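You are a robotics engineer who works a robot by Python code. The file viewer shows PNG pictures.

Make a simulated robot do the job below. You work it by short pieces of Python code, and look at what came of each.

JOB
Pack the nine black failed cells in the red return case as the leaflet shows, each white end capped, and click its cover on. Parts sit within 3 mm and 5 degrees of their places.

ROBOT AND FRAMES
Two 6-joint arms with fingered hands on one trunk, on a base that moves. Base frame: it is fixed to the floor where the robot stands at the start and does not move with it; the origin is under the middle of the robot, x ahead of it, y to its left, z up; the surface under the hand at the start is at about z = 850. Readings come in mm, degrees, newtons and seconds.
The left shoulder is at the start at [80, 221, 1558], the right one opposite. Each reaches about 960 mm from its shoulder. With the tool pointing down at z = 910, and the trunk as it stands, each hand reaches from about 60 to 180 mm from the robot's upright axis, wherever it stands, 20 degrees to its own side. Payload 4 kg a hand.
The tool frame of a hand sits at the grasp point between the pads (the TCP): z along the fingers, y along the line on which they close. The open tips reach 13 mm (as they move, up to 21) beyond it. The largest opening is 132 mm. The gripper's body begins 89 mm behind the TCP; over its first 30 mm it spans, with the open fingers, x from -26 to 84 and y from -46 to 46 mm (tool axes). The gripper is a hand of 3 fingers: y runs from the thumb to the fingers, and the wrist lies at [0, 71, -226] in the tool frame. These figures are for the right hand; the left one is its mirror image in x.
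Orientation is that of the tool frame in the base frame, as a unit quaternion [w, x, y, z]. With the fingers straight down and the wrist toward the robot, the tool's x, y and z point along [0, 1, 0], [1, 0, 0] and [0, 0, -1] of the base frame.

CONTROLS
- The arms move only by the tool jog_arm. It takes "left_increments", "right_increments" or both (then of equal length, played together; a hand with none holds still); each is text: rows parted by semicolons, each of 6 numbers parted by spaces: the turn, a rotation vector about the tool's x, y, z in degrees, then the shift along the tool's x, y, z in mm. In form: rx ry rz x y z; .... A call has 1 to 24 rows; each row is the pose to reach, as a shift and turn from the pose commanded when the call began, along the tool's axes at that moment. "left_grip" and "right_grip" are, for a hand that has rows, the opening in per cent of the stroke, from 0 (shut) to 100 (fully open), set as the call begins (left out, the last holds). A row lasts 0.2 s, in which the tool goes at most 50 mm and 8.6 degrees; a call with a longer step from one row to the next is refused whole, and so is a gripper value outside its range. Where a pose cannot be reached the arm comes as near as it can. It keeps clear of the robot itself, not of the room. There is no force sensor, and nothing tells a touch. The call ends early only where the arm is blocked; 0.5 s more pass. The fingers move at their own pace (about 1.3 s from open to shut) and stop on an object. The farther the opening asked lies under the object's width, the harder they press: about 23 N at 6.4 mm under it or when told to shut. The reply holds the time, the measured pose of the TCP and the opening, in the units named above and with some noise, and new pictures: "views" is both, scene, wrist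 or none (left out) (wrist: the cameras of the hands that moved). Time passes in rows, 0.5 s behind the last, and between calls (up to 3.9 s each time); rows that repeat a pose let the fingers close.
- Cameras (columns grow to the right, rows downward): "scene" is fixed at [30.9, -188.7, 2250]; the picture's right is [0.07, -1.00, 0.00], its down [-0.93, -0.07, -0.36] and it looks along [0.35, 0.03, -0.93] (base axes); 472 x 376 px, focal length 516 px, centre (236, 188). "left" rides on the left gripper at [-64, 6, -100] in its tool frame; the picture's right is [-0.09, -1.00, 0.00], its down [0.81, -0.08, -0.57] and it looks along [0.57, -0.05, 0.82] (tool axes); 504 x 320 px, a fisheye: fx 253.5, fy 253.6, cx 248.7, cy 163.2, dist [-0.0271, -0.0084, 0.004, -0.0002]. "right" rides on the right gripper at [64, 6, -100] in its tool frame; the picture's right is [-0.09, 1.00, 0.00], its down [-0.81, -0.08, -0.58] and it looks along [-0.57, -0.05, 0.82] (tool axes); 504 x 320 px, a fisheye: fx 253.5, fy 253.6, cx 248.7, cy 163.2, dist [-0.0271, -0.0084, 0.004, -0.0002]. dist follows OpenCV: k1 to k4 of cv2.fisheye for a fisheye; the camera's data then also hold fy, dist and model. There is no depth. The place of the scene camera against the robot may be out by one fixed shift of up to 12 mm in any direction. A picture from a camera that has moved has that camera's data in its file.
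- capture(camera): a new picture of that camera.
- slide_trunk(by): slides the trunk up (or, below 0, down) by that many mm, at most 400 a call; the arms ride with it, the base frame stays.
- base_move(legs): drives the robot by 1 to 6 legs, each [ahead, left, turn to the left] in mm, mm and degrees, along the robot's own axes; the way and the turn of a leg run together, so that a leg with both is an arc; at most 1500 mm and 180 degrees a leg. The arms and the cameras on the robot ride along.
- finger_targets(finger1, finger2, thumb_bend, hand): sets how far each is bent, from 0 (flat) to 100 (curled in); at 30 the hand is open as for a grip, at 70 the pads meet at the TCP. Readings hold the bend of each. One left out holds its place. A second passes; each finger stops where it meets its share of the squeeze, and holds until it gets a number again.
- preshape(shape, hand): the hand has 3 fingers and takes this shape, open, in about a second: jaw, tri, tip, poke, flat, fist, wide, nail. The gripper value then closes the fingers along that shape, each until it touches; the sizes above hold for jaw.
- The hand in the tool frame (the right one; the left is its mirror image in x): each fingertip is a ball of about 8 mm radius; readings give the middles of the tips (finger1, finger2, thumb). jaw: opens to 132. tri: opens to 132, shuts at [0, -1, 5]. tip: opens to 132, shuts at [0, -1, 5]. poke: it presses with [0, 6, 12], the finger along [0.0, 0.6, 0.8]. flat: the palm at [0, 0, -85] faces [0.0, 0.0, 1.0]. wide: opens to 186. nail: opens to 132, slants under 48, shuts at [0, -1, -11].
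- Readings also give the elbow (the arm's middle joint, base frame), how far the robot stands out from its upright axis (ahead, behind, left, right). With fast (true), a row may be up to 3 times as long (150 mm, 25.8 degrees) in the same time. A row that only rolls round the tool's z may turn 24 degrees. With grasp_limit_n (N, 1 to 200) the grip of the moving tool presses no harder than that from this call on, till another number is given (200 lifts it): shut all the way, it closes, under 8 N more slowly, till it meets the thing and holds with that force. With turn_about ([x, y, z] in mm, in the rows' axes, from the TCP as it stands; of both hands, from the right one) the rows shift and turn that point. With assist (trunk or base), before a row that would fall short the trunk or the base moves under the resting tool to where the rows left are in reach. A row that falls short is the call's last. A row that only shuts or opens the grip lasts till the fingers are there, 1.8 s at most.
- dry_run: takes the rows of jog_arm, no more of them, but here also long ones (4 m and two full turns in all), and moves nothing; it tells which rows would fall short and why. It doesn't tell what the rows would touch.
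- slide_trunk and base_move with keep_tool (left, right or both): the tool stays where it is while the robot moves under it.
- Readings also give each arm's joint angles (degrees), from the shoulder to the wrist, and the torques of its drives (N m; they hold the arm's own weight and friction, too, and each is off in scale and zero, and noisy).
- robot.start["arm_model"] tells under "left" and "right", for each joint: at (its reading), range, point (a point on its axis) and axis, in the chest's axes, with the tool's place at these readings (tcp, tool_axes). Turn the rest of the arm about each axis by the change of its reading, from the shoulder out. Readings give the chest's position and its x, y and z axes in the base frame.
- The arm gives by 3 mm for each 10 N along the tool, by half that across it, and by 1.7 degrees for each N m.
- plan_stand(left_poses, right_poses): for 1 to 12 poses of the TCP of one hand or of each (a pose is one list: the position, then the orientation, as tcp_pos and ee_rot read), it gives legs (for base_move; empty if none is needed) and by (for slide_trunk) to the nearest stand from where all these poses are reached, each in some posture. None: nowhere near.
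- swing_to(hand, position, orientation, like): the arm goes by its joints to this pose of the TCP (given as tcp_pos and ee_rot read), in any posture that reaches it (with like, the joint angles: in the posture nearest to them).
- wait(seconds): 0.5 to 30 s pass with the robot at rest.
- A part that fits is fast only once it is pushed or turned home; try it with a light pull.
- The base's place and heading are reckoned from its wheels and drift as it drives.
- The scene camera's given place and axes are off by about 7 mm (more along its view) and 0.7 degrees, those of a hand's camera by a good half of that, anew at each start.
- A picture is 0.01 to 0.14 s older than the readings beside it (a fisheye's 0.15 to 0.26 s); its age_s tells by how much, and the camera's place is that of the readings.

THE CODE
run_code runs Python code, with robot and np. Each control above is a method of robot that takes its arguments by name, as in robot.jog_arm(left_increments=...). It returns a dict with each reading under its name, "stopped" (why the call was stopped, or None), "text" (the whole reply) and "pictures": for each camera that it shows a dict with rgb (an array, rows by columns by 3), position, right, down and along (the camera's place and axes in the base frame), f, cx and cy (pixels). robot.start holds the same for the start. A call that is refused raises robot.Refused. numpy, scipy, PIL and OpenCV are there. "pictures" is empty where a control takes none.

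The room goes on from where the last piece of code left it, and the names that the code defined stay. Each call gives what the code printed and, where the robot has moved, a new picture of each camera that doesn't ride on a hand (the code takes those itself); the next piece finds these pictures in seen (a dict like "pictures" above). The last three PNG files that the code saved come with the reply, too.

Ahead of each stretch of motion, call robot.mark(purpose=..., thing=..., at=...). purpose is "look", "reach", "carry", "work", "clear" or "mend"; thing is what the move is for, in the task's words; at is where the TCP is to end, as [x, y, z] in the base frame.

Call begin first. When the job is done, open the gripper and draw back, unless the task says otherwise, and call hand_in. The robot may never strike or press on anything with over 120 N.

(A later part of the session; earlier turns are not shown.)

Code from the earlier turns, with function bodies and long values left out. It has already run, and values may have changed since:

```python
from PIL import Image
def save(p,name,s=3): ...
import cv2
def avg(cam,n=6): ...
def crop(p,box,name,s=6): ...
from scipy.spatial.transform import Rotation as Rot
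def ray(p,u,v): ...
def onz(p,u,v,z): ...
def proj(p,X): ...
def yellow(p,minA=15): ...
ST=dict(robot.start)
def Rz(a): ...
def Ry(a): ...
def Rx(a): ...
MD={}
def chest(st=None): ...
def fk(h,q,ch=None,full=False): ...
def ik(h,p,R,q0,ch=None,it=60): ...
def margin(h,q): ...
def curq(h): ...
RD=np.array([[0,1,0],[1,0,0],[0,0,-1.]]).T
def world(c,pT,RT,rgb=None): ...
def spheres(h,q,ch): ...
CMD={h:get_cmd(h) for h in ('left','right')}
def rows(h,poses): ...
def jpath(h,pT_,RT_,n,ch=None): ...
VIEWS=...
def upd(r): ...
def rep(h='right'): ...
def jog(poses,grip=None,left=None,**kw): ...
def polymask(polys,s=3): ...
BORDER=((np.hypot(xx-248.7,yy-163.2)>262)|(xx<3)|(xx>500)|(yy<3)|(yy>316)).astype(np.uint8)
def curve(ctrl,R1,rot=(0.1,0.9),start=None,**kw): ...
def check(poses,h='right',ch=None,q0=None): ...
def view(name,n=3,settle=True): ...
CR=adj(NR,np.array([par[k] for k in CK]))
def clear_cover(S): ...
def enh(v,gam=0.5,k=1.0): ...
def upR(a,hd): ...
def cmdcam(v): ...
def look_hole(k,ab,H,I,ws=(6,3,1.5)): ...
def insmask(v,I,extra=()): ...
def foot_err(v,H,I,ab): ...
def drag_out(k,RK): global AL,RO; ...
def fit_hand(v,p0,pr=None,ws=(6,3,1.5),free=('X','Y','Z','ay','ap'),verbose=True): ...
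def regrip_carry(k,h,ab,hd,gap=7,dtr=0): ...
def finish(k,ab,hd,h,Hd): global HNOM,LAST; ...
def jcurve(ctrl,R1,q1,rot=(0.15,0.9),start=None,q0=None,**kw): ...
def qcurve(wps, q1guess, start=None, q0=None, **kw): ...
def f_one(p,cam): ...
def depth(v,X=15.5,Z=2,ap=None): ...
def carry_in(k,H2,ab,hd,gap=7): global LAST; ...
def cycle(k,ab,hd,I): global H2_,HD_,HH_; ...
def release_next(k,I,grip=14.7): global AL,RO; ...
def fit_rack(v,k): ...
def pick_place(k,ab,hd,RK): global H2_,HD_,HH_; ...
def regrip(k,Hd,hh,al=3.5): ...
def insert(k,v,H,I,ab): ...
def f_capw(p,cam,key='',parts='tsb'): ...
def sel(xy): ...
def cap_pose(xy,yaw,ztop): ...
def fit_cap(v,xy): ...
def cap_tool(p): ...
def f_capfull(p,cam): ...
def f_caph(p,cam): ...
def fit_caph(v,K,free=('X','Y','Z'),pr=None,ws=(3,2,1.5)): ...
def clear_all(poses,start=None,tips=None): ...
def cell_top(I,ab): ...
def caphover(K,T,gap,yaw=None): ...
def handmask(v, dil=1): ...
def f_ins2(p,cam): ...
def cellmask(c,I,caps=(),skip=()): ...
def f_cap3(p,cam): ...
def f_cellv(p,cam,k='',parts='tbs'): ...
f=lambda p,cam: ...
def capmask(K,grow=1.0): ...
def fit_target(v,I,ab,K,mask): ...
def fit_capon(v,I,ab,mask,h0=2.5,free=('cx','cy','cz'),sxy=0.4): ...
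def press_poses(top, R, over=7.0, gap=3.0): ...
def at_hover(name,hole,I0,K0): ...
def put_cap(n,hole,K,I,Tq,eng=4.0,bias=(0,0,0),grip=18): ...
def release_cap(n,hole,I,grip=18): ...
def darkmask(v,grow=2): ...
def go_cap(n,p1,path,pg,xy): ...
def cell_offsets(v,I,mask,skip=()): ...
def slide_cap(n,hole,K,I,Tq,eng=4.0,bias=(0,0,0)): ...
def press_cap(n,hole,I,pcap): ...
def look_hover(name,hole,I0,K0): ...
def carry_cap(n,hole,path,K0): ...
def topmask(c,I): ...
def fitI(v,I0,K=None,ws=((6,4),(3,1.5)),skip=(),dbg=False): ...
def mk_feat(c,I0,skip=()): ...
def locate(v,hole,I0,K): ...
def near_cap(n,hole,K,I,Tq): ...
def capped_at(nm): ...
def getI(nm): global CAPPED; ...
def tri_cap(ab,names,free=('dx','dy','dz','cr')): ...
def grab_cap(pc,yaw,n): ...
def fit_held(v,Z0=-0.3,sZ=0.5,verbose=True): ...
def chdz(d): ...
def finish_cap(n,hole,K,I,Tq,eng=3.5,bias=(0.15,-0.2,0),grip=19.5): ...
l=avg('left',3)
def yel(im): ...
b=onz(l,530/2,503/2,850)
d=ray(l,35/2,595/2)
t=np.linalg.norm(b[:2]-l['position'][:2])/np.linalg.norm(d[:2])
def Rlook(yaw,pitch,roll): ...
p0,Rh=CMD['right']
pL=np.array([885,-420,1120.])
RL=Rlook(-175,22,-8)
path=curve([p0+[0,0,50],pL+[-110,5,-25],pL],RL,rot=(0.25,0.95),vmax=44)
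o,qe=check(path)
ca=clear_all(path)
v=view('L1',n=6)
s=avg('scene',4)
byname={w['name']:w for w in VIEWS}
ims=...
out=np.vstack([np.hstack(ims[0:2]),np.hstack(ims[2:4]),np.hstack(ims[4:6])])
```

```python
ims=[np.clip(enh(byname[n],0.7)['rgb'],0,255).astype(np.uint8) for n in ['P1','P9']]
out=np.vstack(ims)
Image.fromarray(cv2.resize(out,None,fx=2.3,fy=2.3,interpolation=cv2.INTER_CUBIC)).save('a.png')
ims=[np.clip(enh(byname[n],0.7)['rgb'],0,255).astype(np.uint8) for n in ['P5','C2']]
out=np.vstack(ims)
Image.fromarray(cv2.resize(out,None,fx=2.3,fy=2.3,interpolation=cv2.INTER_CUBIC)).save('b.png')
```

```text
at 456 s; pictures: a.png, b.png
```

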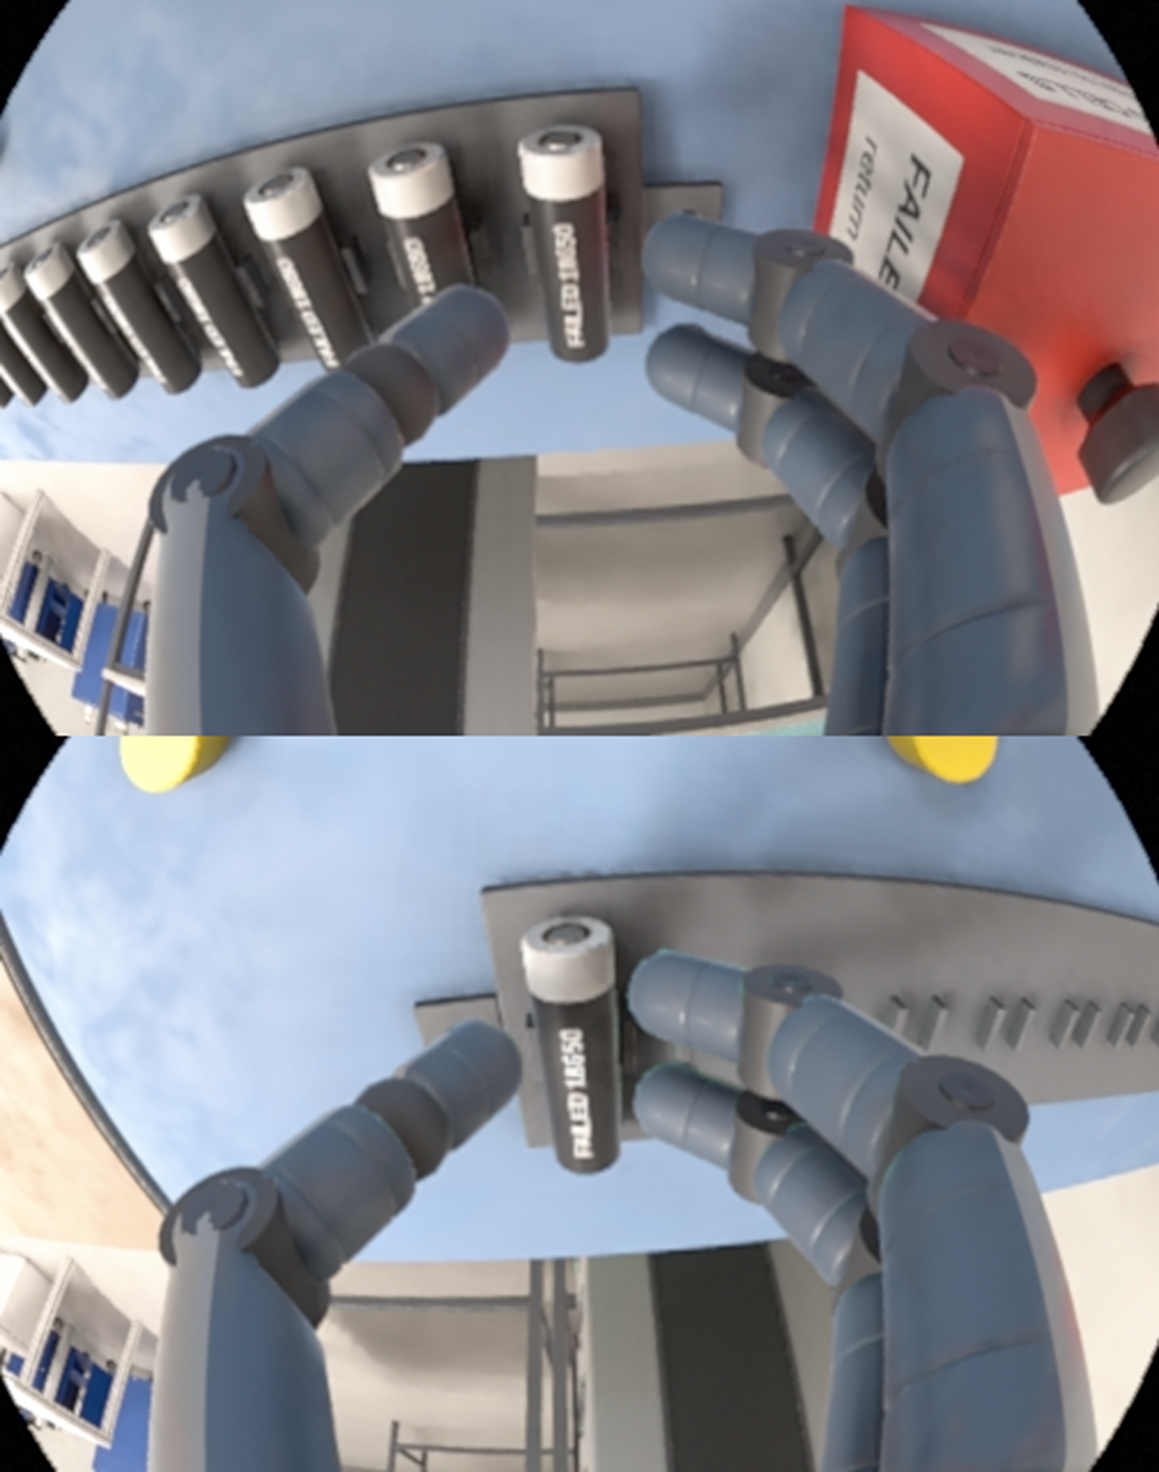

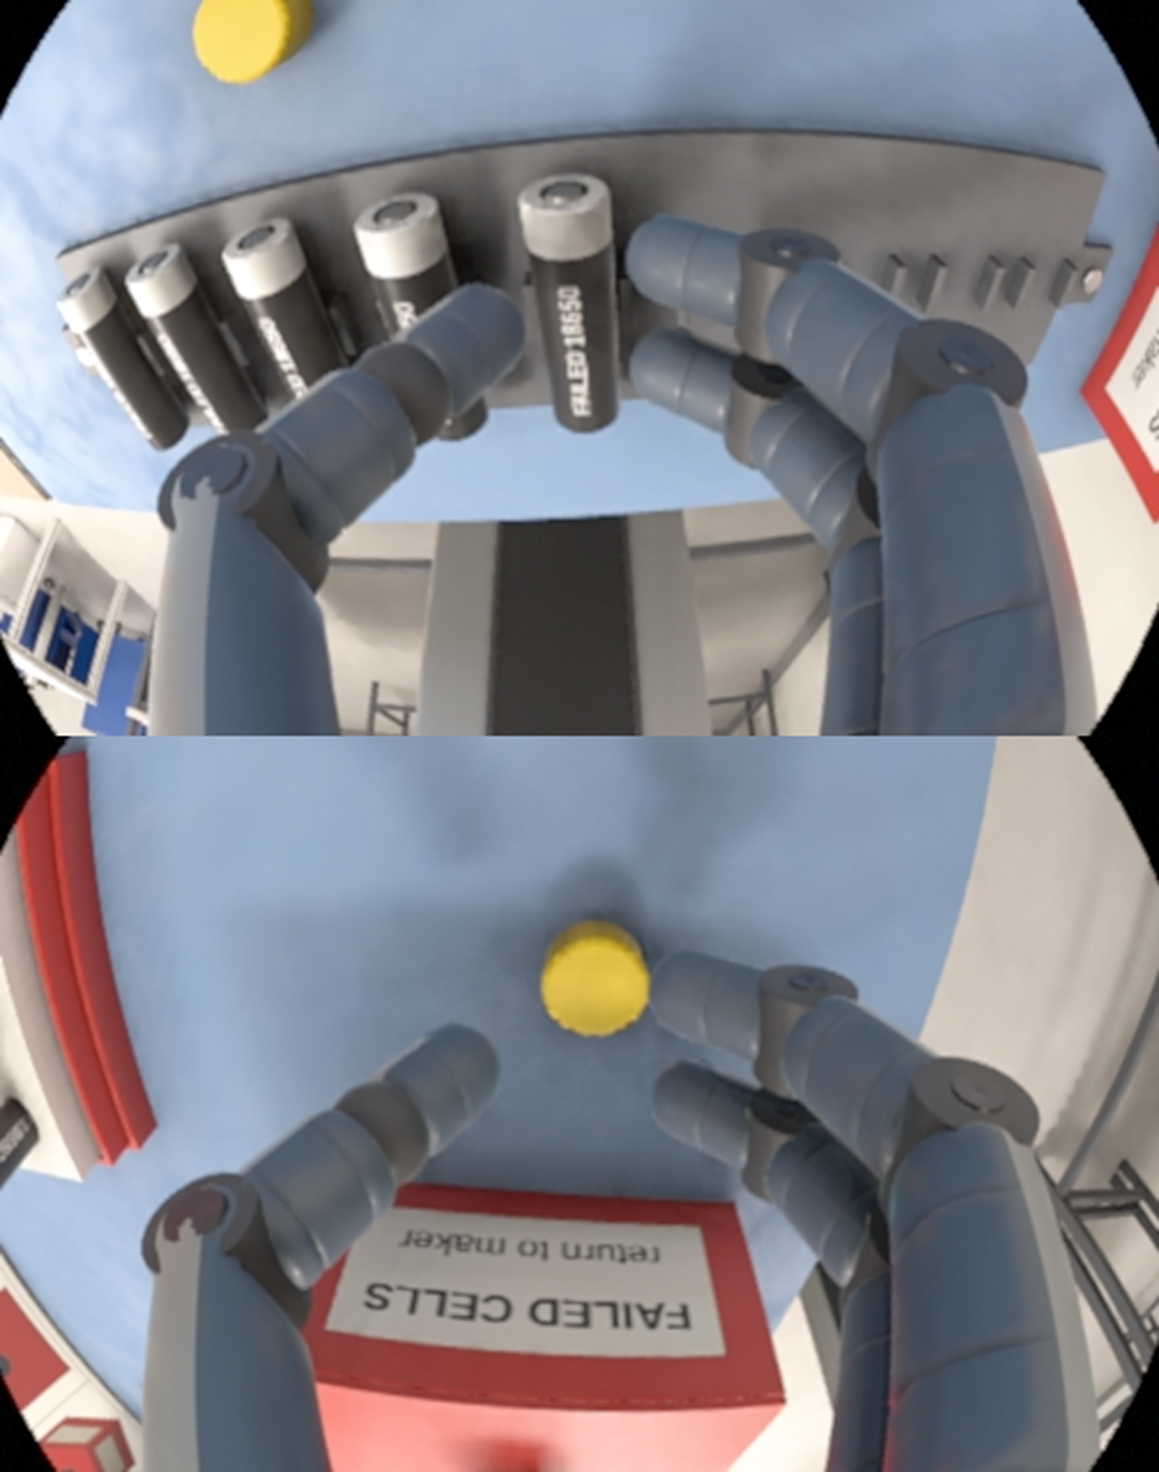

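```python
c1=cmdcam(byname['P1']); c9=cmdcam(byname['P9']); c5=cmdcam(byname['P5'])
k=2.3
print('P1 leg foot',onz(c1,790/k,537/k,0).round(),'top edge z850',[onz(c1,u/k,v_/k,850).round() for u,v_ in [(830,718),(700,733)]],'apron z800',[onz(c1,u/k,v_/k,790).round() for u,v_ in [(822,700),(560,730)]])
print('P1 crossbar',[[onz(c1,u/k,v_/k,z).round() for u,v_ in [(540,522),(790,503)]] for z in (0,150)])
print('P1 far legs',[onz(c1,u/k,v_/k,0).round() for u,v_ in [(541,652),(735,635)]])
print('P9 bar',[[onz(c9,u/k,(v_-736)/k,z).round() for u,v_ in [(330,1302),(528,1302)]] for z in (0,150)])
print('P9 far leg',onz(c9,396/k,(1423-736)/k,0).round())
print('P9 posts dir',[ray(c9,u/k,(v_-736)/k).round(2) for u,v_ in [(535,1265),(535,1465),(560,1265),(560,1465)]])
crop(enh(byname['P9'],0.7),(130,215,290,320),'a.png',9)
crop(enh(byname['P1'],0.7),(215,185,375,320),'b.png',9)
```

```text
P1 leg foot [-1596. -1182.     0.] top edge z850 [array([-1028.,  -905.,   850.]), array([-875., -492.,  850.])] apron z800 [array([-1049.,  -900.,   790.]), array([-1149.,  -193.,   790.])]
P1 crossbar [[array([-1419.,  -143.,     0.]), array([-1303., -1062.,     0.])], [array([-1136.,  -139.,   150.]), array([-1037.,  -919.,   150.])]]
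P1 far legs [array([-3246.,  -179.,     0.]), array([-3017., -1392.,     0.])]
P9 bar [[array([-1594.,   984.,     0.]), array([-1472.,   202.,     0.])], [array([-1287.,   859.,   150.]), array([-1184.,   196.,   150.])]]
P9 far leg [-3386.  1087.     0.]
P9 posts dir [array([-0.86,  0.01, -0.52]), array([-0.98,  0.  , -0.19]), array([-0.85, -0.04, -0.52]), array([-0.98, -0.04, -0.19])]
at 456 s; pictures: a.png, b.png
```

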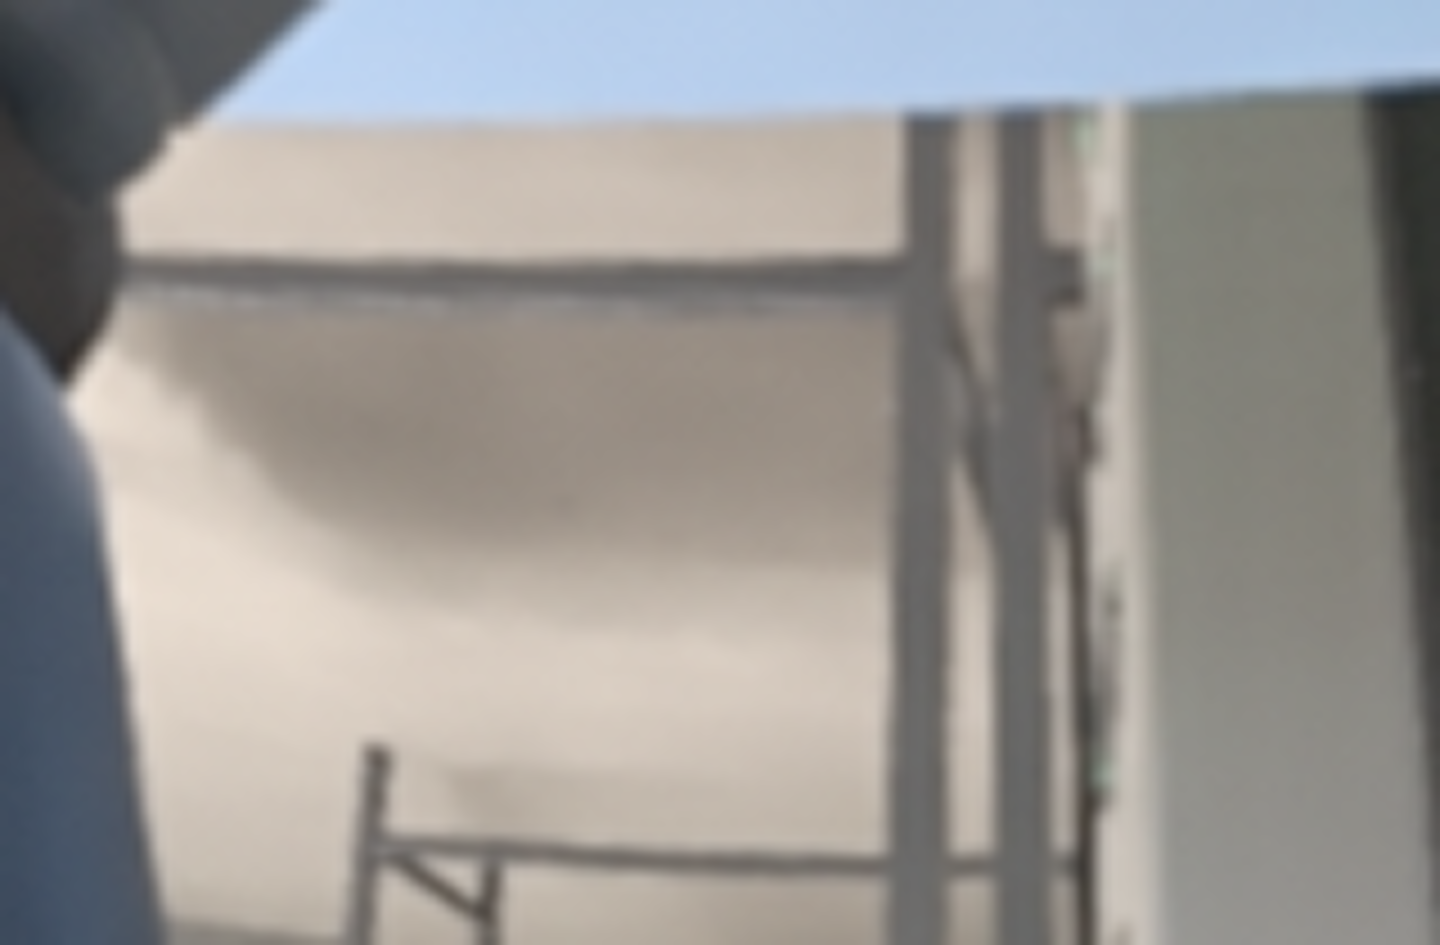

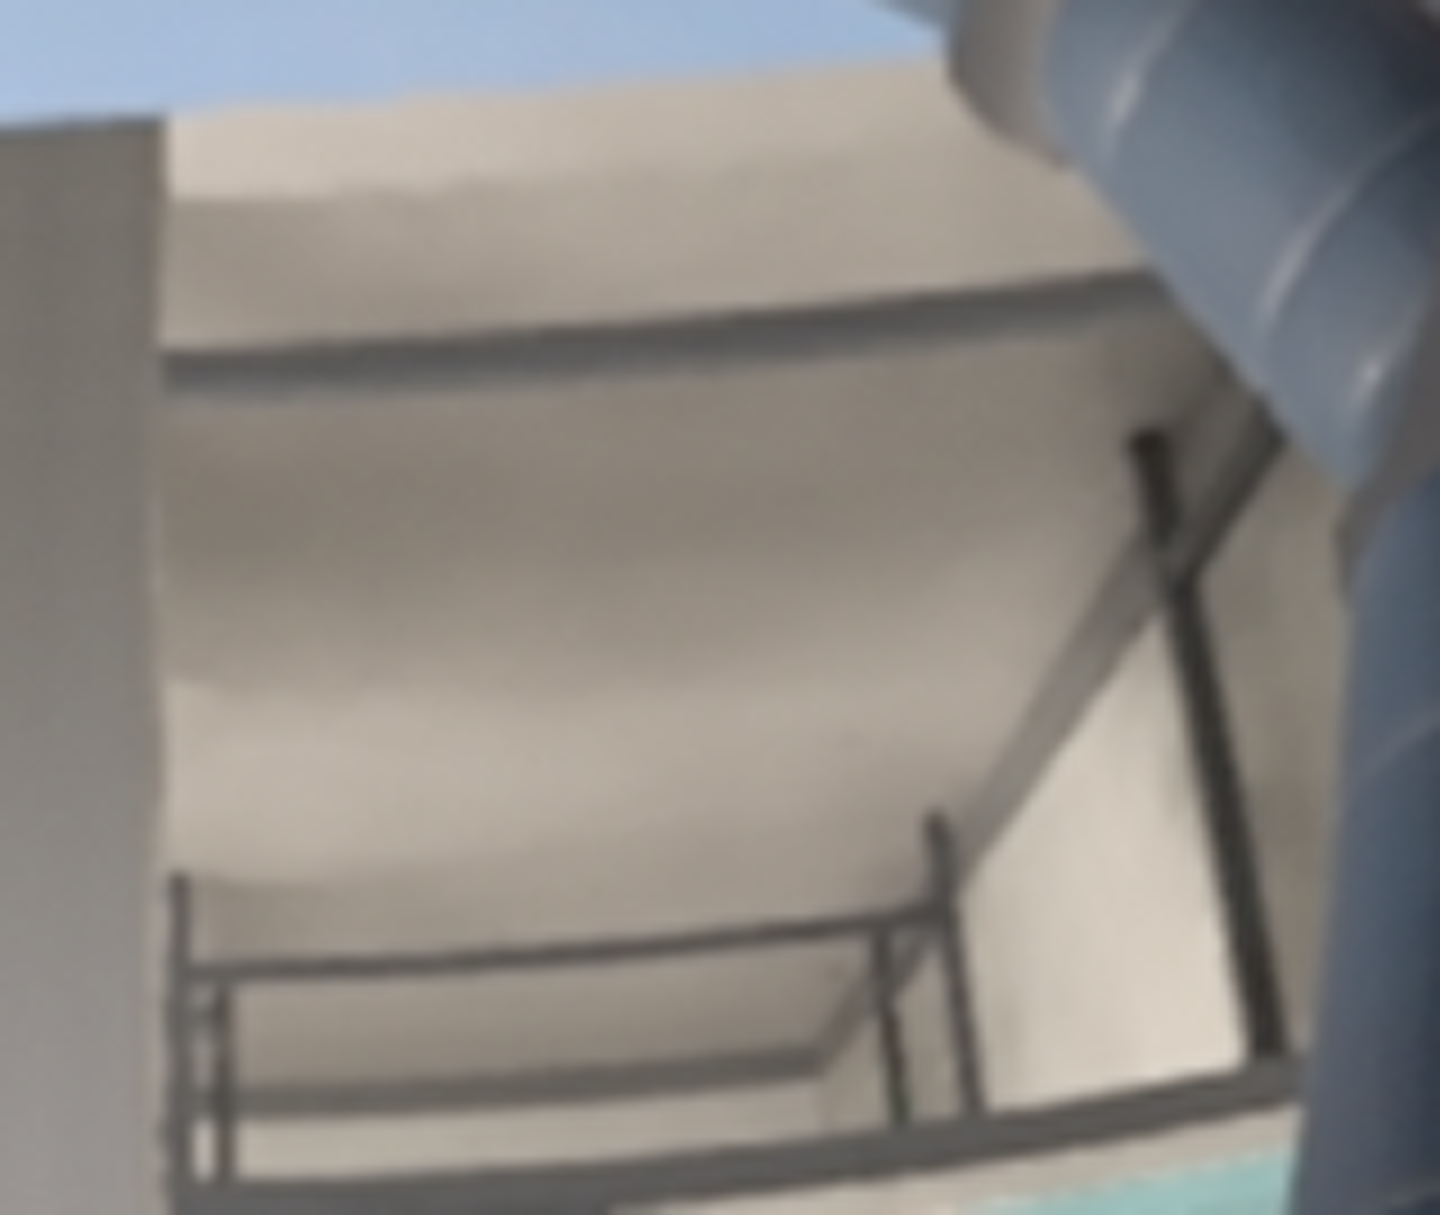

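```python
def basepose(): 
    b=ST['robot x, y, heading']; return np.array([b[0],b[1],0.]),b[2]
def drive(legs,**kw):
    b0,h0=basepose()
    r=robot.base_move(legs=legs,**kw); upd(r)
    b1,h1=basepose(); dR=Rz(h1-h0)
    if 'keep_tool' not in kw:
        for h in CMD: CMD[h]=(b1+dR@(CMD[h][0]-b0),dR@CMD[h][1])
    print('base',b1[:2],h1,'stands out',ST['stands out']); rep()
    if r.get('stopped') or 'bump' in r['text']: print(r['text'][:400])
    return r
robot.mark(purpose='mend',thing='yellow cap 9 (lost from the grip)',at=[450.,-360.,1120.])
r=drive([[-495,-35,8]])
v=view('L2',n=4); save(v,'a.png',3)
```

```text
base [-492.4  -67.8] 8.0 stands out [938.0, 290.0, 643.0, 494.0]
t 458.5 tcp [ 441.2 -361.1 1121.3] meas-cmd [ 0.41 -0.83  1.3 ] [-0.14 -0.08 -0.22] w 72.5 q [ 15.4  56.7  41.7  20.5 -39.3 145.5] chest 1463.5
at 459 s; pictures: scene, a.png
```

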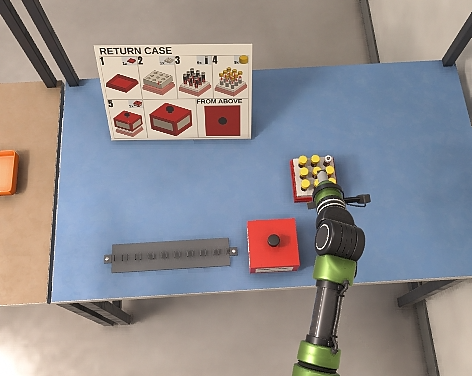

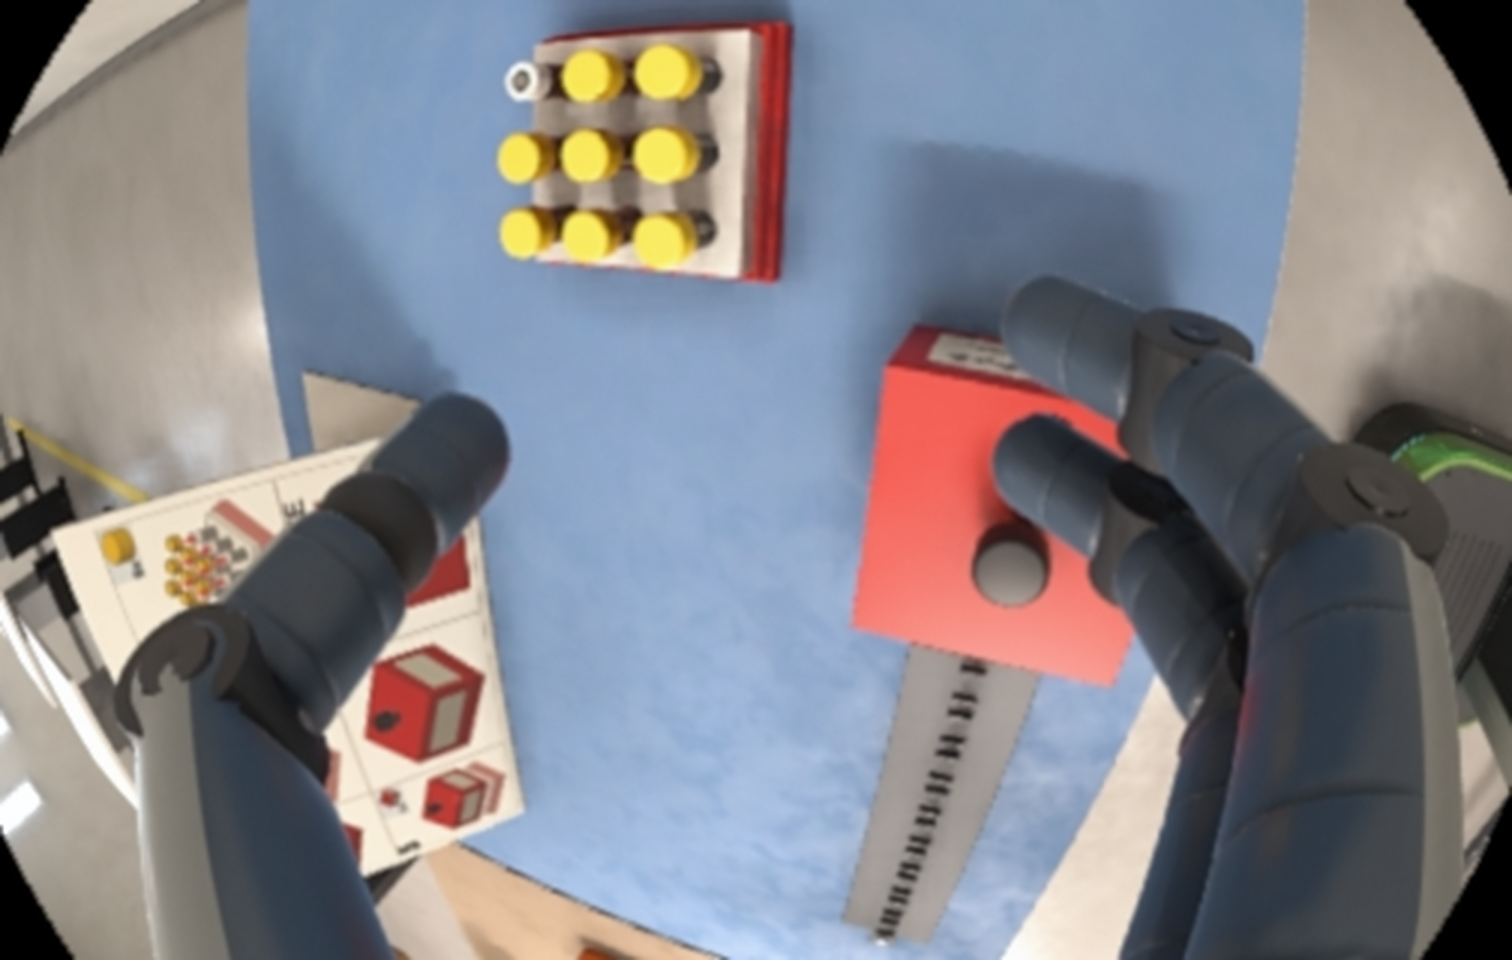

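```python
l=avg('left',3); save(l,'a.png',2)
# fingers' mask when fully open (start picture)
MO=np.maximum(BORDER,polymask([[(30,960),(60,640),(170,590),(200,480),(260,410),(330,420),(345,470),(320,600),(300,760),(300,960)],[(1170,270),(1240,270),(1370,380),(1480,520),(1512,960),(1190,960),(1200,620),(1150,430)]]))
Image.fromarray((robot.start['pictures']['right']['rgb']*(1-0.5*MO[...,None])).astype(np.uint8)).resize((1008,640)).save('b.png')
RM=Rz(8.1)
def room(a,b,z=0): return RM@np.array([a,b,z],float)
def toroom(p): return RM.T@np.array(p,float)
print('table corners in room axes',[toroom(p).round() for p in [(885,419,850),(1050,-817,850),(206,315,850),(353,-810,850)]],'wall',toroom((429,-976,0)),toroom((1624,-805,0)),'base',toroom(basepose()[0]))
ROI=np.array([room(a,b,7) for a in (400,650,900,1150,1400) for b in (-1000,-700,-400,-100,250)])
def vis(cam,P,mask):
    U=proj(cam,P); ui=np.round(U).astype(int); ins=(ui[:,0]>3)&(ui[:,0]<500)&(ui[:,1]>3)&(ui[:,1]<316)
    ok=ins.copy(); ok[ins]=mask[ui[ins,1],ui[ins,0]]==0
    # hidden by the table top / apron?
    c=toroom(cam['position']); Q=P@RM; t=(255-c[0])/(Q[:,0]-c[0]); z=c[2]+t*(Q[:,2]-c[2])
    return ok&(z<780)
rng=np.random.default_rng(0); q0=curq('right'); res=[]
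for i in range(30000):
    q=np.array([rng.uniform(-10,35),rng.uniform(-45,25),rng.uniform(40,135),rng.uniform(-60,90),rng.uniform(-105,60),rng.uniform(20,160)])
    p,R=fk('right',q); pr_=toroom(p)
    if pr_[0]>130 or p[2]<650: continue
    n=vis(world(CR,p,R),ROI,MO).sum()
    if n>=23: res.append((np.abs((q-q0)*[1,1,1,.5,.5,.5]).sum()-15*n,n,q,p))
res.sort(key=lambda r:r[0])
for r_ in res[:10]: print(r_[1],r_[2].round(),toroom(r_[3]).round(),fk('right',r_[2])[1][:,2].round(2))
```

```text
table corners in room axes [array([935., 290., 850.]), array([ 924., -957.,  850.]), array([248., 283., 850.]), array([ 235., -852.,  850.])] wall [  287.2  -1026.71     0.  ] [ 1494.37 -1025.79     0.  ] base [-496.94    2.24    0.  ]
23 [ 24.  18.  41.  31.   5. 138.] [ 101. -478.  734.] [ 0.34 -0.26 -0.9 ]
24 [ 12.   7.  43.  30.  26. 135.] [  51. -399.  708.] [ 0.48 -0.4  -0.78]
25 [ 30.   1.  54.  35.  16. 136.] [ -36. -500.  704.] [ 0.34 -0.39 -0.86]
24 [ 17.  -2.  49.  16.  35. 150.] [  -4. -409.  714.] [ 0.58 -0.4  -0.71]
24 [ 28.  15.  55.  46.  -2. 123.] [ 111. -520.  792.] [ 0.41 -0.26 -0.87]
25 [ -1.   3.  47.  13.  44. 133.] [  88. -299.  783.] [ 0.8  -0.39 -0.47]
24 [ 19.   2.  49.   9.  45. 146.] [  43. -444.  785.] [ 0.7  -0.52 -0.5 ]
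24 [ 15.   8.  40. -16.  39. 139.] [  93. -396.  769.] [ 0.76 -0.48 -0.44]
23 [ 21.  11.  45.  -4.  22. 140.] [  96. -474.  770.] [ 0.56 -0.56 -0.61]
25 [17. 17. 46. 74. 26. 95.] [ 103. -492.  777.] [ 0.31 -0.5  -0.81]
at 459 s; pictures: a.png, b.png
```

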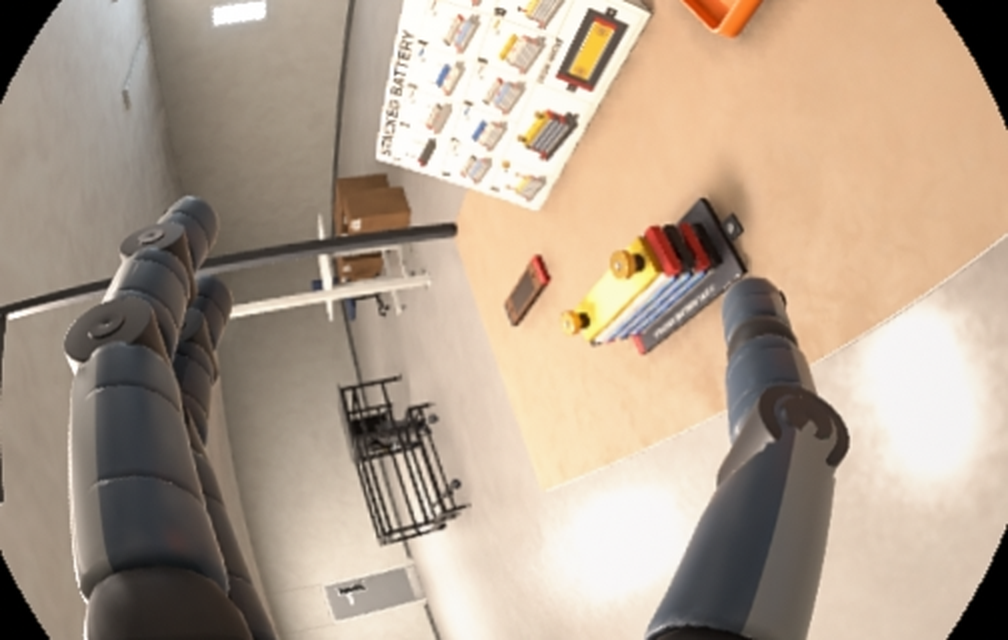

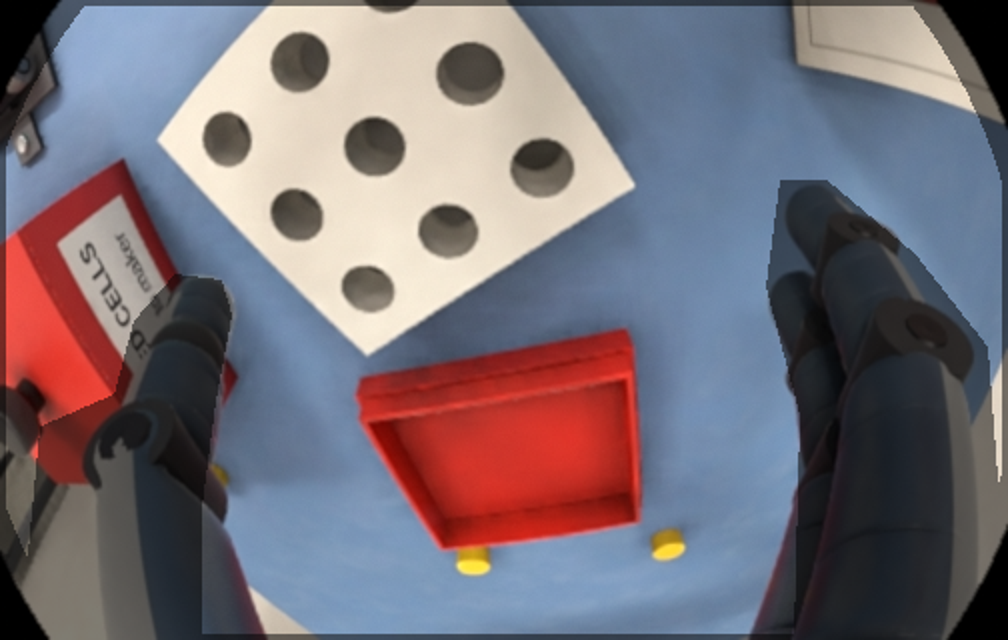

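```python
def boxd_room(S,lo,hi):
    P=S[:,:3]@RM; d=np.maximum(np.maximum(np.array(lo)-P,P-np.array(hi)),0); return (np.linalg.norm(d,axis=1)-S[:,3]).min()
OPEN=np.array([[12,74,5,9],[-12,74,5,9],[0,-75,4,9],[0,-80,-35,13],[12,76,-35,12],[-12,76,-35,12.]])
def check2(poses,h='right',ch=None,q0=None,opened=True):
    q=curq(h) if q0 is None else q0; out=[]
    for p,R in poses:
        q,e=ik(h,p,R,q,ch); S=spheres(h,q,ch or chest())
        if opened: S=np.vstack([S,np.c_[OPEN[:,:3]@R.T+p,OPEN[:,3]]])
        out.append([*toroom(p),margin(h,q).min(),e,clear_cover(S),boxd_room(S,(235,-965,770),(940,1600,852)),((S[:,:3]@RM)[:,1]-S[:,3]).min()+1015,(S[:,2]-S[:,3]).min()])
    return np.array(out),q
qT=np.array([22,-2,60,32,14,135.]); pT,RT=fk('right',qT); print(toroom(pT),vis(world(CR,pT,RT),ROI,MO).sum())
path=qcurve([np.array([17,25,100,25,-60,142.]),np.array([20,-5,95,28,-25,140.]),(pT,RT)],[None,None,qT],vmax=47,wmax=8)
o,qe=check2(path); print(o.round(0).T,qe)
print(robot.dry_run(right_increments=rows('right',path))['text'][:300])
```

```text
[  -7.18 -439.24  717.43] 24
[[ 375.  345.  308.  274.  241.  211.  183.  155.  129.  102.   74.   46.   17.   -1.   -7.]
 [-416. -410. -404. -399. -396. -395. -396. -399. -403. -408. -415. -422. -431. -437. -439.]
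 [1118. 1104. 1079. 1050. 1018.  984.  949.  914.  878.  842.  807.  773.  741.  723.  717.]
 [  27.   28.   29.   30.   30.   31.   32.   32.   33.   34.   34.   34.   36.   37.   37.]
 [   0.    0.    0.    0.    0.    0.    0.    0.    0.    0.    0.    0.    0.    0.    0.]
 [ 149.  137.  114.  102.   86.   74.   54.   52.   77.  106.  136.  170.  205.  227.  235.]
 [ 223.  207.  180.  152.  129.  117.   98.   83.   61.   61.   85.  113.  143.  162.  169.]
 [ 522.  529.  535.  540.  543.  545.  545.  545.  544.  543.  542.  540.  539.  538.  537.]
 [1075. 1059. 1032. 1002.  969.  935.  899.  863.  827.  791.  756.  722.  690.  672.  666.]] [ 22.  -2.  60.  32.  14. 135.]
every row is in reach
right fingertips at the last pose, as now bent (base frame): [[17.0, -444.0, 695.0], [23.0, -422.0, 688.0], [97.0, -443.0, 735.0]]
at 459 s; pictures: scene
```

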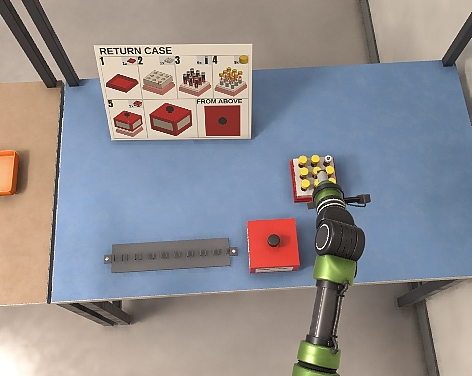

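```python
path=qcurve([np.array([17,22,108,25,-65,142.]),np.array([20,-10,102,28,-28,140.]),(pT,RT)],[None,None,qT],vmax=47,wmax=8)
o,qe=check2(path); print(o[:,3:].min(0).round(),len(path)); assert o[:,5:7].min()>55
robot.mark(purpose='mend',thing='yellow cap 9 (lost from the grip)',at=[float(x) for x in pT])
jog(path,grip=100)
v=view('L3',n=8); save(enh(v,0.8),'a.png',3)
print(yellow(v,2))
```

```text
[ 27.   0.  68.  74. 523. 666.] 15
t 463.7 tcp [  56.7 -435.9  717.6] meas-cmd [ 1.92 -0.03  0.17] [-0.37  0.08 -0.14] w 131.4 q [ 22.1  -1.9  59.6  31.6  14.4 135.3] chest 1464.0
[(array([493.17, 276.33]), array([492, 276,   4,   2,   6], dtype=int32)), (array([136.27, 300.48]), array([127, 296,  18,  10,  64], dtype=int32))]
at 464 s; pictures: scene, a.png
```

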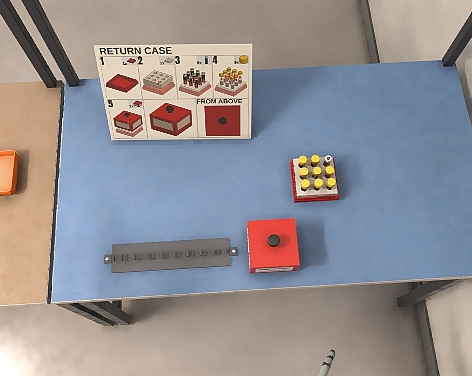

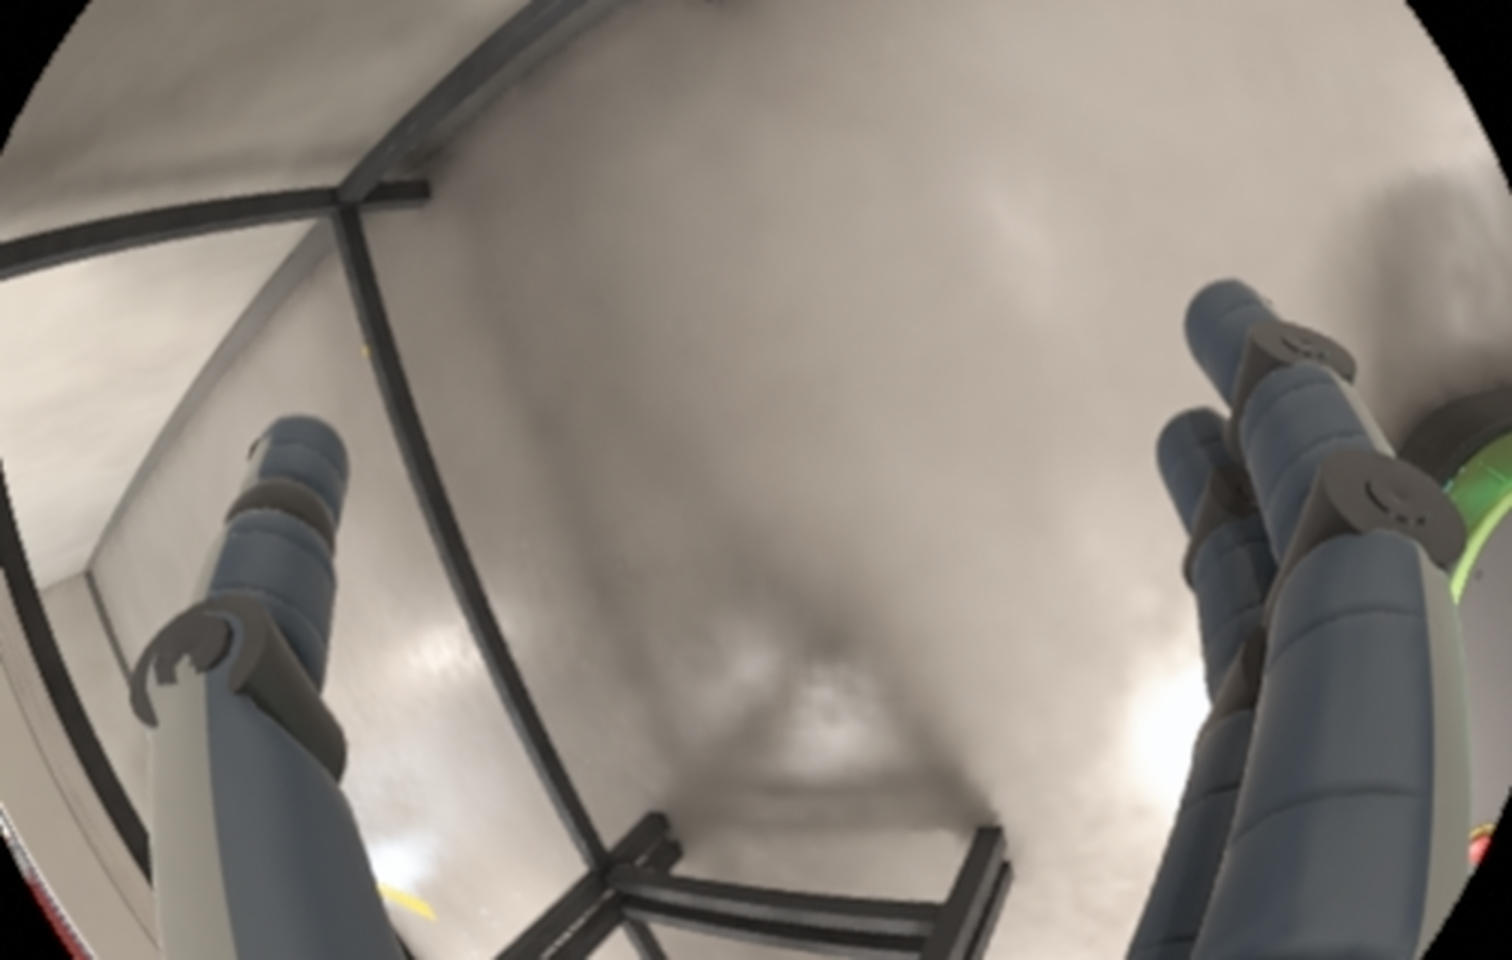

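```python
c=cmdcam(v)
crop(v,(105,100,140,135),'a.png',25)
Yv=yel(v['rgb'])[110:124,115:128]; w_=np.clip(Yv-np.median(Yv)-8,0,None); yy,xx=np.mgrid[110:124,115:128]; uc,vc=(w_*xx).sum()/w_.sum(),(w_*yy).sum()/w_.sum(); print(uc,vc)
X=onz(c,uc,vc,8); print('cap (base)',X,'room',toroom(X))
for nm,(u,v_) in dict(rear_right_foot=(430,190),rear_left_foot=(665,815),rear_left2=(680,850),front_left=(990,828),front_right=(715,0),room_corner=(92,570),line_end=(432,912),wall1=(335,245),wall2=(200,410)).items():
    print(nm,toroom(onz(c,u/3,v_/3,0)).round())
w=byname['L1'] if 'L1' in byname else None
vL1=[w for w in VIEWS if w['name']=='L1'][-1]; cL=cmdcam(vL1)
print('L1 proj of cap',proj(cL,X)*3)
for nm,(u,v_) in dict(line_end=(463,715),line_start=(66,542),deskfoot=(428,840),deskfoot2=(366,720),desk3=(78,550),desk4=(135,603),corner=(2,290)).items():
    print(nm,toroom(onz(cL,u/3,v_/3,0)).round())
for nm,(u,v_),z in [('side far-left',(457,215),850),('side near-left',(548,488),850),('side near',(1005,235),850),('white post',(428,280),0),('boxes',(410,225),0),('trolley',(465,510),0),('trolley2',(432,405),0),('wall door',(425,600),0),('wall',(352,340),0),('wall b',(337,150),0)]:
    print(nm,toroom(onz(l,u/2,v_/2,z)).round())
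```

```text
121.11627906976744 116.77325581395348
cap (base) [1326.02 -540.94    8.  ] room [1236.57 -722.38    8.  ]
rear_right_foot [ 902. -903.    0.]
rear_left_foot [896. 283.   0.]
rear_left2 [901. 372.   0.]
front_left [277. 270.   0.]
front_right [ 299. -892.    0.]
room_corner [7535. -846.    0.]
line_end [2402.  999.    0.]
wall1 [1247. -957.    0.]
wall2 [2408. -924.    0.]
L1 proj of cap [[750.78  71.79]]
line_end [2377.  955.    0.]
line_start [7122. 1079.    0.]
deskfoot [3011. 1947.    0.]
deskfoot2 [3015. 1211.    0.]
desk3 [6738. 1084.    0.]
desk4 [5582. 1266.    0.]
corner [6751. -932.    0.]
side far-left [ 959. 1537.  850.]
side near-left [ 230. 1540.  850.]
side near [228. 557. 850.]
white post [2511. 4683.    0.]
boxes [3253. 4775.    0.]
trolley [ 364. 5799.    0.]
trolley2 [1593. 5869.    0.]
wall door [-1211. 11951.     0.]
wall [ 5413. 12502.     0.]
wall b [8499. 8815.    0.]
at 464 s; pictures: a.png
```

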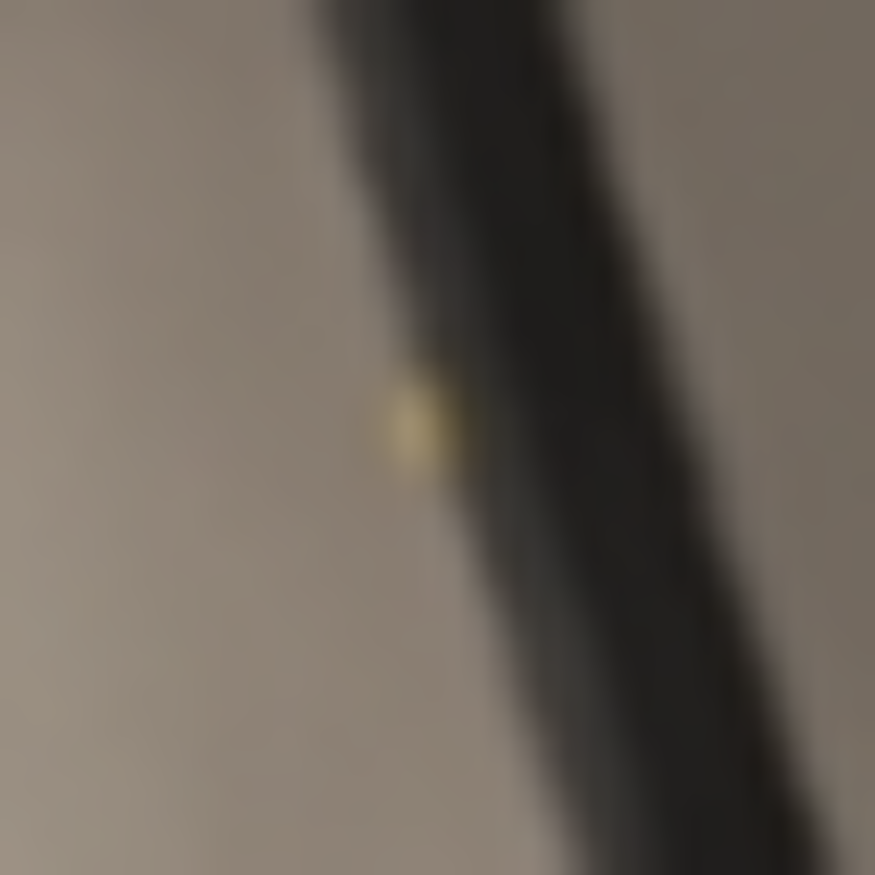

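```python
CAPF=room(1236,-722,8)
b,h=basepose(); RB=Rz(h); ch=chest()
def rel(p): return RB.T@(np.array(p)-b)
for D in (740,780,820):
    for ahead in (480,530,580):
        for yaw in (-170,-90,0):
            p=b+RB@[ahead,-221,ch[0][2]-D]; R=Rz(h+yaw)@RD
            q,e=ik('right',p,R,{-170:[0,20,50,5,-45,165],-90:[-10,20,50,45,-80,70],0:[0,20,50,0,-110,0]}[yaw])
            print(D,ahead,yaw,q.round(),round(e,1),margin('right',q).min().round())
for q in ([0,45,110,0,-101,0],[0,35,115,0,-105,0],[0,30,120,0,-105,0],[0,40,100,0,-110,0]):
    p,R,pts,ax=fk('left',np.array(q,float),None,True); S=spheres('left',np.array(q,float),ch)
    print(q,'tcp',rel(p).round(),'elbow',rel(pts[2]).round(),'z',(RB.T@R[:,2]).round(2),'lowest',(S[:,2]-S[:,3]).min().round())
```

```text
740 480 -170 [  2.  -3.  76.  14. -34. 159.] 0.0 13.0
740 480 -90 [ 10.  10.  61.  40. -81.  70.] 0.0 34.0
740 480 0 [   0.   23.   40.    0. -104.   -0.] 0.0 11.0
740 530 -170 [  2.   5.  66.  14. -33. 159.] 0.0 13.0
740 530 -90 [  9.  20.  46.  41. -77.  68.] 0.0 38.0
740 530 0 [ -0.  41.  10.   0. -91.  -0.] 19.8 8.0
740 580 -170 [  2.  14.  54.  15. -30. 158.] 0.0 14.0
740 580 -90 [  8.  41.   6.  45. -63.  55.] 2.2 4.0
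740 580 0 [ -0.  43.  10.   0. -92.  -0.] 53.1 8.0
780 480 -170 [  2.   0.  64.  18. -27. 155.] 0.0 17.0
780 480 -90 [ 10.  14.  46.  41. -74.  63.] 0.0 41.0
780 480 0 [ -0.  43.  -7.   0. -76.  -0.] 8.4 -9.0
780 530 -170 [  2.   9.  54.  19. -24. 154.] 0.0 18.0
780 530 -90 [  9.  31.  19.  44. -65.  56.] 0.0 17.0
780 530 0 [ -0.  38.  10.   0. -88.  -0.] 46.2 8.0
780 580 -170 [  2.  20.  37.  23. -19. 149.] 0.0 23.0
780 580 -90 [  8.  38.  10.  44. -62.  56.] 38.0 8.0
780 580 0 [ -0.  41.  10.   0. -89.  -0.] 78.3 8.0
820 480 -170 [  2.   5.  50.  26. -18. 146.] 0.0 26.0
820 480 -90 [ 10.  28.  14.  47. -60.  49.] 0.9 12.0
820 480 0 [ -0.  34.  10.   0. -83.  -0.] 44.3 8.0
820 530 -170 [  2.  16.  34.  34. -14. 137.] 0.0 32.0
820 530 -90 [  9.  33.  10.  46. -59.  52.] 37.2 8.0
820 530 0 [ -0.  36.  10.   0. -85.  -0.] 73.7 8.0
820 580 -170 [  2.  28.  16.  65.  -7. 107.] 15.1 14.0
820 580 -90 [  8.  35.  10.  43. -59.  56.] 67.2 8.0
820 580 0 [ -0.  39.  10.   0. -86.  -0.] 104.6 8.0
[0, 45, 110, 0, -101, 0] tcp [ 778.  221. 1466.] elbow [ 370.  221. 1226.] z [ 1.   -0.    0.07] lowest 1156.0
[0, 35, 115, 0, -105, 0] tcp [ 746.  221. 1367.] elbow [ 324.  221. 1179.] z [ 1.   -0.   -0.09] lowest 1109.0
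[0, 30, 120, 0, -105, 0] tcp [ 720.  221. 1346.] elbow [ 298.  221. 1159.] z [ 1.   -0.   -0.09] lowest 1089.0
[0, 40, 100, 0, -110, 0] tcp [ 784.  221. 1296.] elbow [ 348.  221. 1202.] z [ 0.94 -0.   -0.34] lowest 1132.0
at 464 s; pictures: none, as the robot has not moved
```

```python
pR=b+RB@[505,-221,ch[0][2]-715]; RR=Rz(h-168)@RD
qR,e=ik('right',pR,RR,[2,3,70,15,-35,158]); print(qR,e)
path=qcurve([(pR,RR)],[qR],vmax=40,wmax=7.5)
n=max(len(path),10)
path=qcurve([(pR,RR)],[qR],n=n)
qL=np.array([0,12,132,0,-108,0.]); pl0,Rl0=fk('left',curq('left')); pl1,Rl1=fk('left',qL); print('left tcp',rel(pl1).round())
lpath,ql1=jpath('left',pl1,Rl1,n); print(ql1)
st=lambda P,h_: max(np.linalg.norm(a_[0]-b_[0]) for a_,b_ in zip([CMD[h_]]+P[:-1],P))
sa=lambda P,h_: max(np.degrees(Rot.from_matrix(a_[1].T@b_[1]).magnitude()) for a_,b_ in zip([CMD[h_]]+P[:-1],P))
print(n,st(path,'right'),sa(path,'right'),st(lpath,'left'),sa(lpath,'left'))
o,qe=check2(path); print(o[:,3:].min(0).round())
def twist(P0,P1):
    # poses (x,y,heading) in room axes -> one leg
    th=(P1[2]-P0[2]); d=Rz(-(P0[2]+th/2))@np.r_[np.array(P1[:2])-P0[:2],0]
    k=1 if abs(th)<1e-6 else np.radians(th/2)/np.sin(np.radians(th/2))
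    return [float(round(d[0]*k)),float(round(d[1]*k)),float(round(th,1))]
def roompose(): b,h=basepose(); return np.r_[toroom(b)[:2],h-8.1]
def legs_via(Ps):
    P=[roompose()]+[np.array(p,float) for p in Ps]; return [twist(a_,b_) for a_,b_ in zip(P[:-1],P[1:])]
def sim_legs(legs,P0=None):
    P=np.array(roompose() if P0 is None else P0,float); out=[P.copy()]
    for a_,l_,t_ in legs:
        for i in range(10):
            P[:2]+=(Rz(P[2]+t_/20)@[a_/10,l_/10,0])[:2]; P[2]+=t_/10; out.append(P.copy())
    return np.array(out)
legs=legs_via([(-470,700,90),(-450,1700,90)]); print(legs); print(sim_legs(legs)[:11].round().T)
```

```text
[  2.36  -0.56  77.43  14.83 -38.76 157.23] 0.006563881394082676
left tcp [ 626.  221. 1237.]
[  -0.74   11.9   133.07   -0.46 -108.97    0.45]
10 31.245122434497336 6.165379412061656 55.76279724993817 4.054843778579623
[ 15.   0. 176. 120. 541. 667.]
[[569.0, 527.0, 90.1], [1000.0, -20.0, 0.0]]
[[-497. -444. -401. -369. -348. -339. -342. -357. -384. -422. -470.]
 [   2.   59.  124.  194.  269.  346.  423.  499.  572.  640.  701.]
 [  -0.    9.   18.   27.   36.   45.   54.   63.   72.   81.   90.]]
at 464 s; pictures: none, as the robot has not moved
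```

```python
legs=legs_via([(-545,190,50),(-540,600,90),(-450,1700,90)]); print(legs)
T_=sim_legs(legs)
BODYP=np.array([[590,-221],[560,-310],[420,-310],[650,221],[640,300],[-290,290],[-290,-290],[290,-293],[290,293]])
def sweep(T_): return np.vstack([P[:2]+BODYP@Rz(P[2])[:2,:2].T for P in T_])
W=sweep(T_); print('x range',W[:,0].min(),W[:,0].max())
assert W[:,0].max()<170 and W[:,0].min()>-980
n=12
path=qcurve([(pR,RR)],[qR],n=n); lpath,ql1=jpath('left',pl1,Rl1,n); assert st(lpath,'left')<49
robot.mark(purpose='mend',thing='yellow cap 9 (on the floor behind the table)',at=[1326.,-541.,14.])
jog(path,grip=45,left=lpath); print(ST['stands out'],curq('left'))
r=drive(legs); print(roompose())
v=view('D1',n=2,settle=False); save(enh(v,0.8),'a.png',2); l=avg('left',2); save(l,'b.png',2)
```

```text
[[37.0, 197.0, 50.1], [395.0, 138.0, 40.0], [1100.0, -90.0, 0.0]]
x range -953.6066370477959 153.34397497749944
t 467.9 tcp [  39.5 -217.5  746.2] meas-cmd [ 1.06 -1.13 -2.8 ] [ 0.06 -0.32 -0.05] w 59.3 q [  2.7  -1.   77.8  15.2 -38.4 156.7] chest 1463.9
[657.0, 290.0, 293.0, 313.0] [  -0.8   11.2  132.9   -0.2 -108.     0.5]
base [-749.7 1608. ] 102.0 stands out [656.0, 290.0, 293.0, 314.0]
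t 479.1 tcp [-633.4 2145.8  748.7] meas-cmd [ 5.12 -2.11 -0.3 ] [ 0.14 -0.09 -0.1 ] w 59.3 q [  2.7  -0.9  77.7  14.9 -38.6 156.9] chest 1463.6
[-515.65 1697.59   93.9 ]
at 479 s; pictures: scene, a.png, b.png
```

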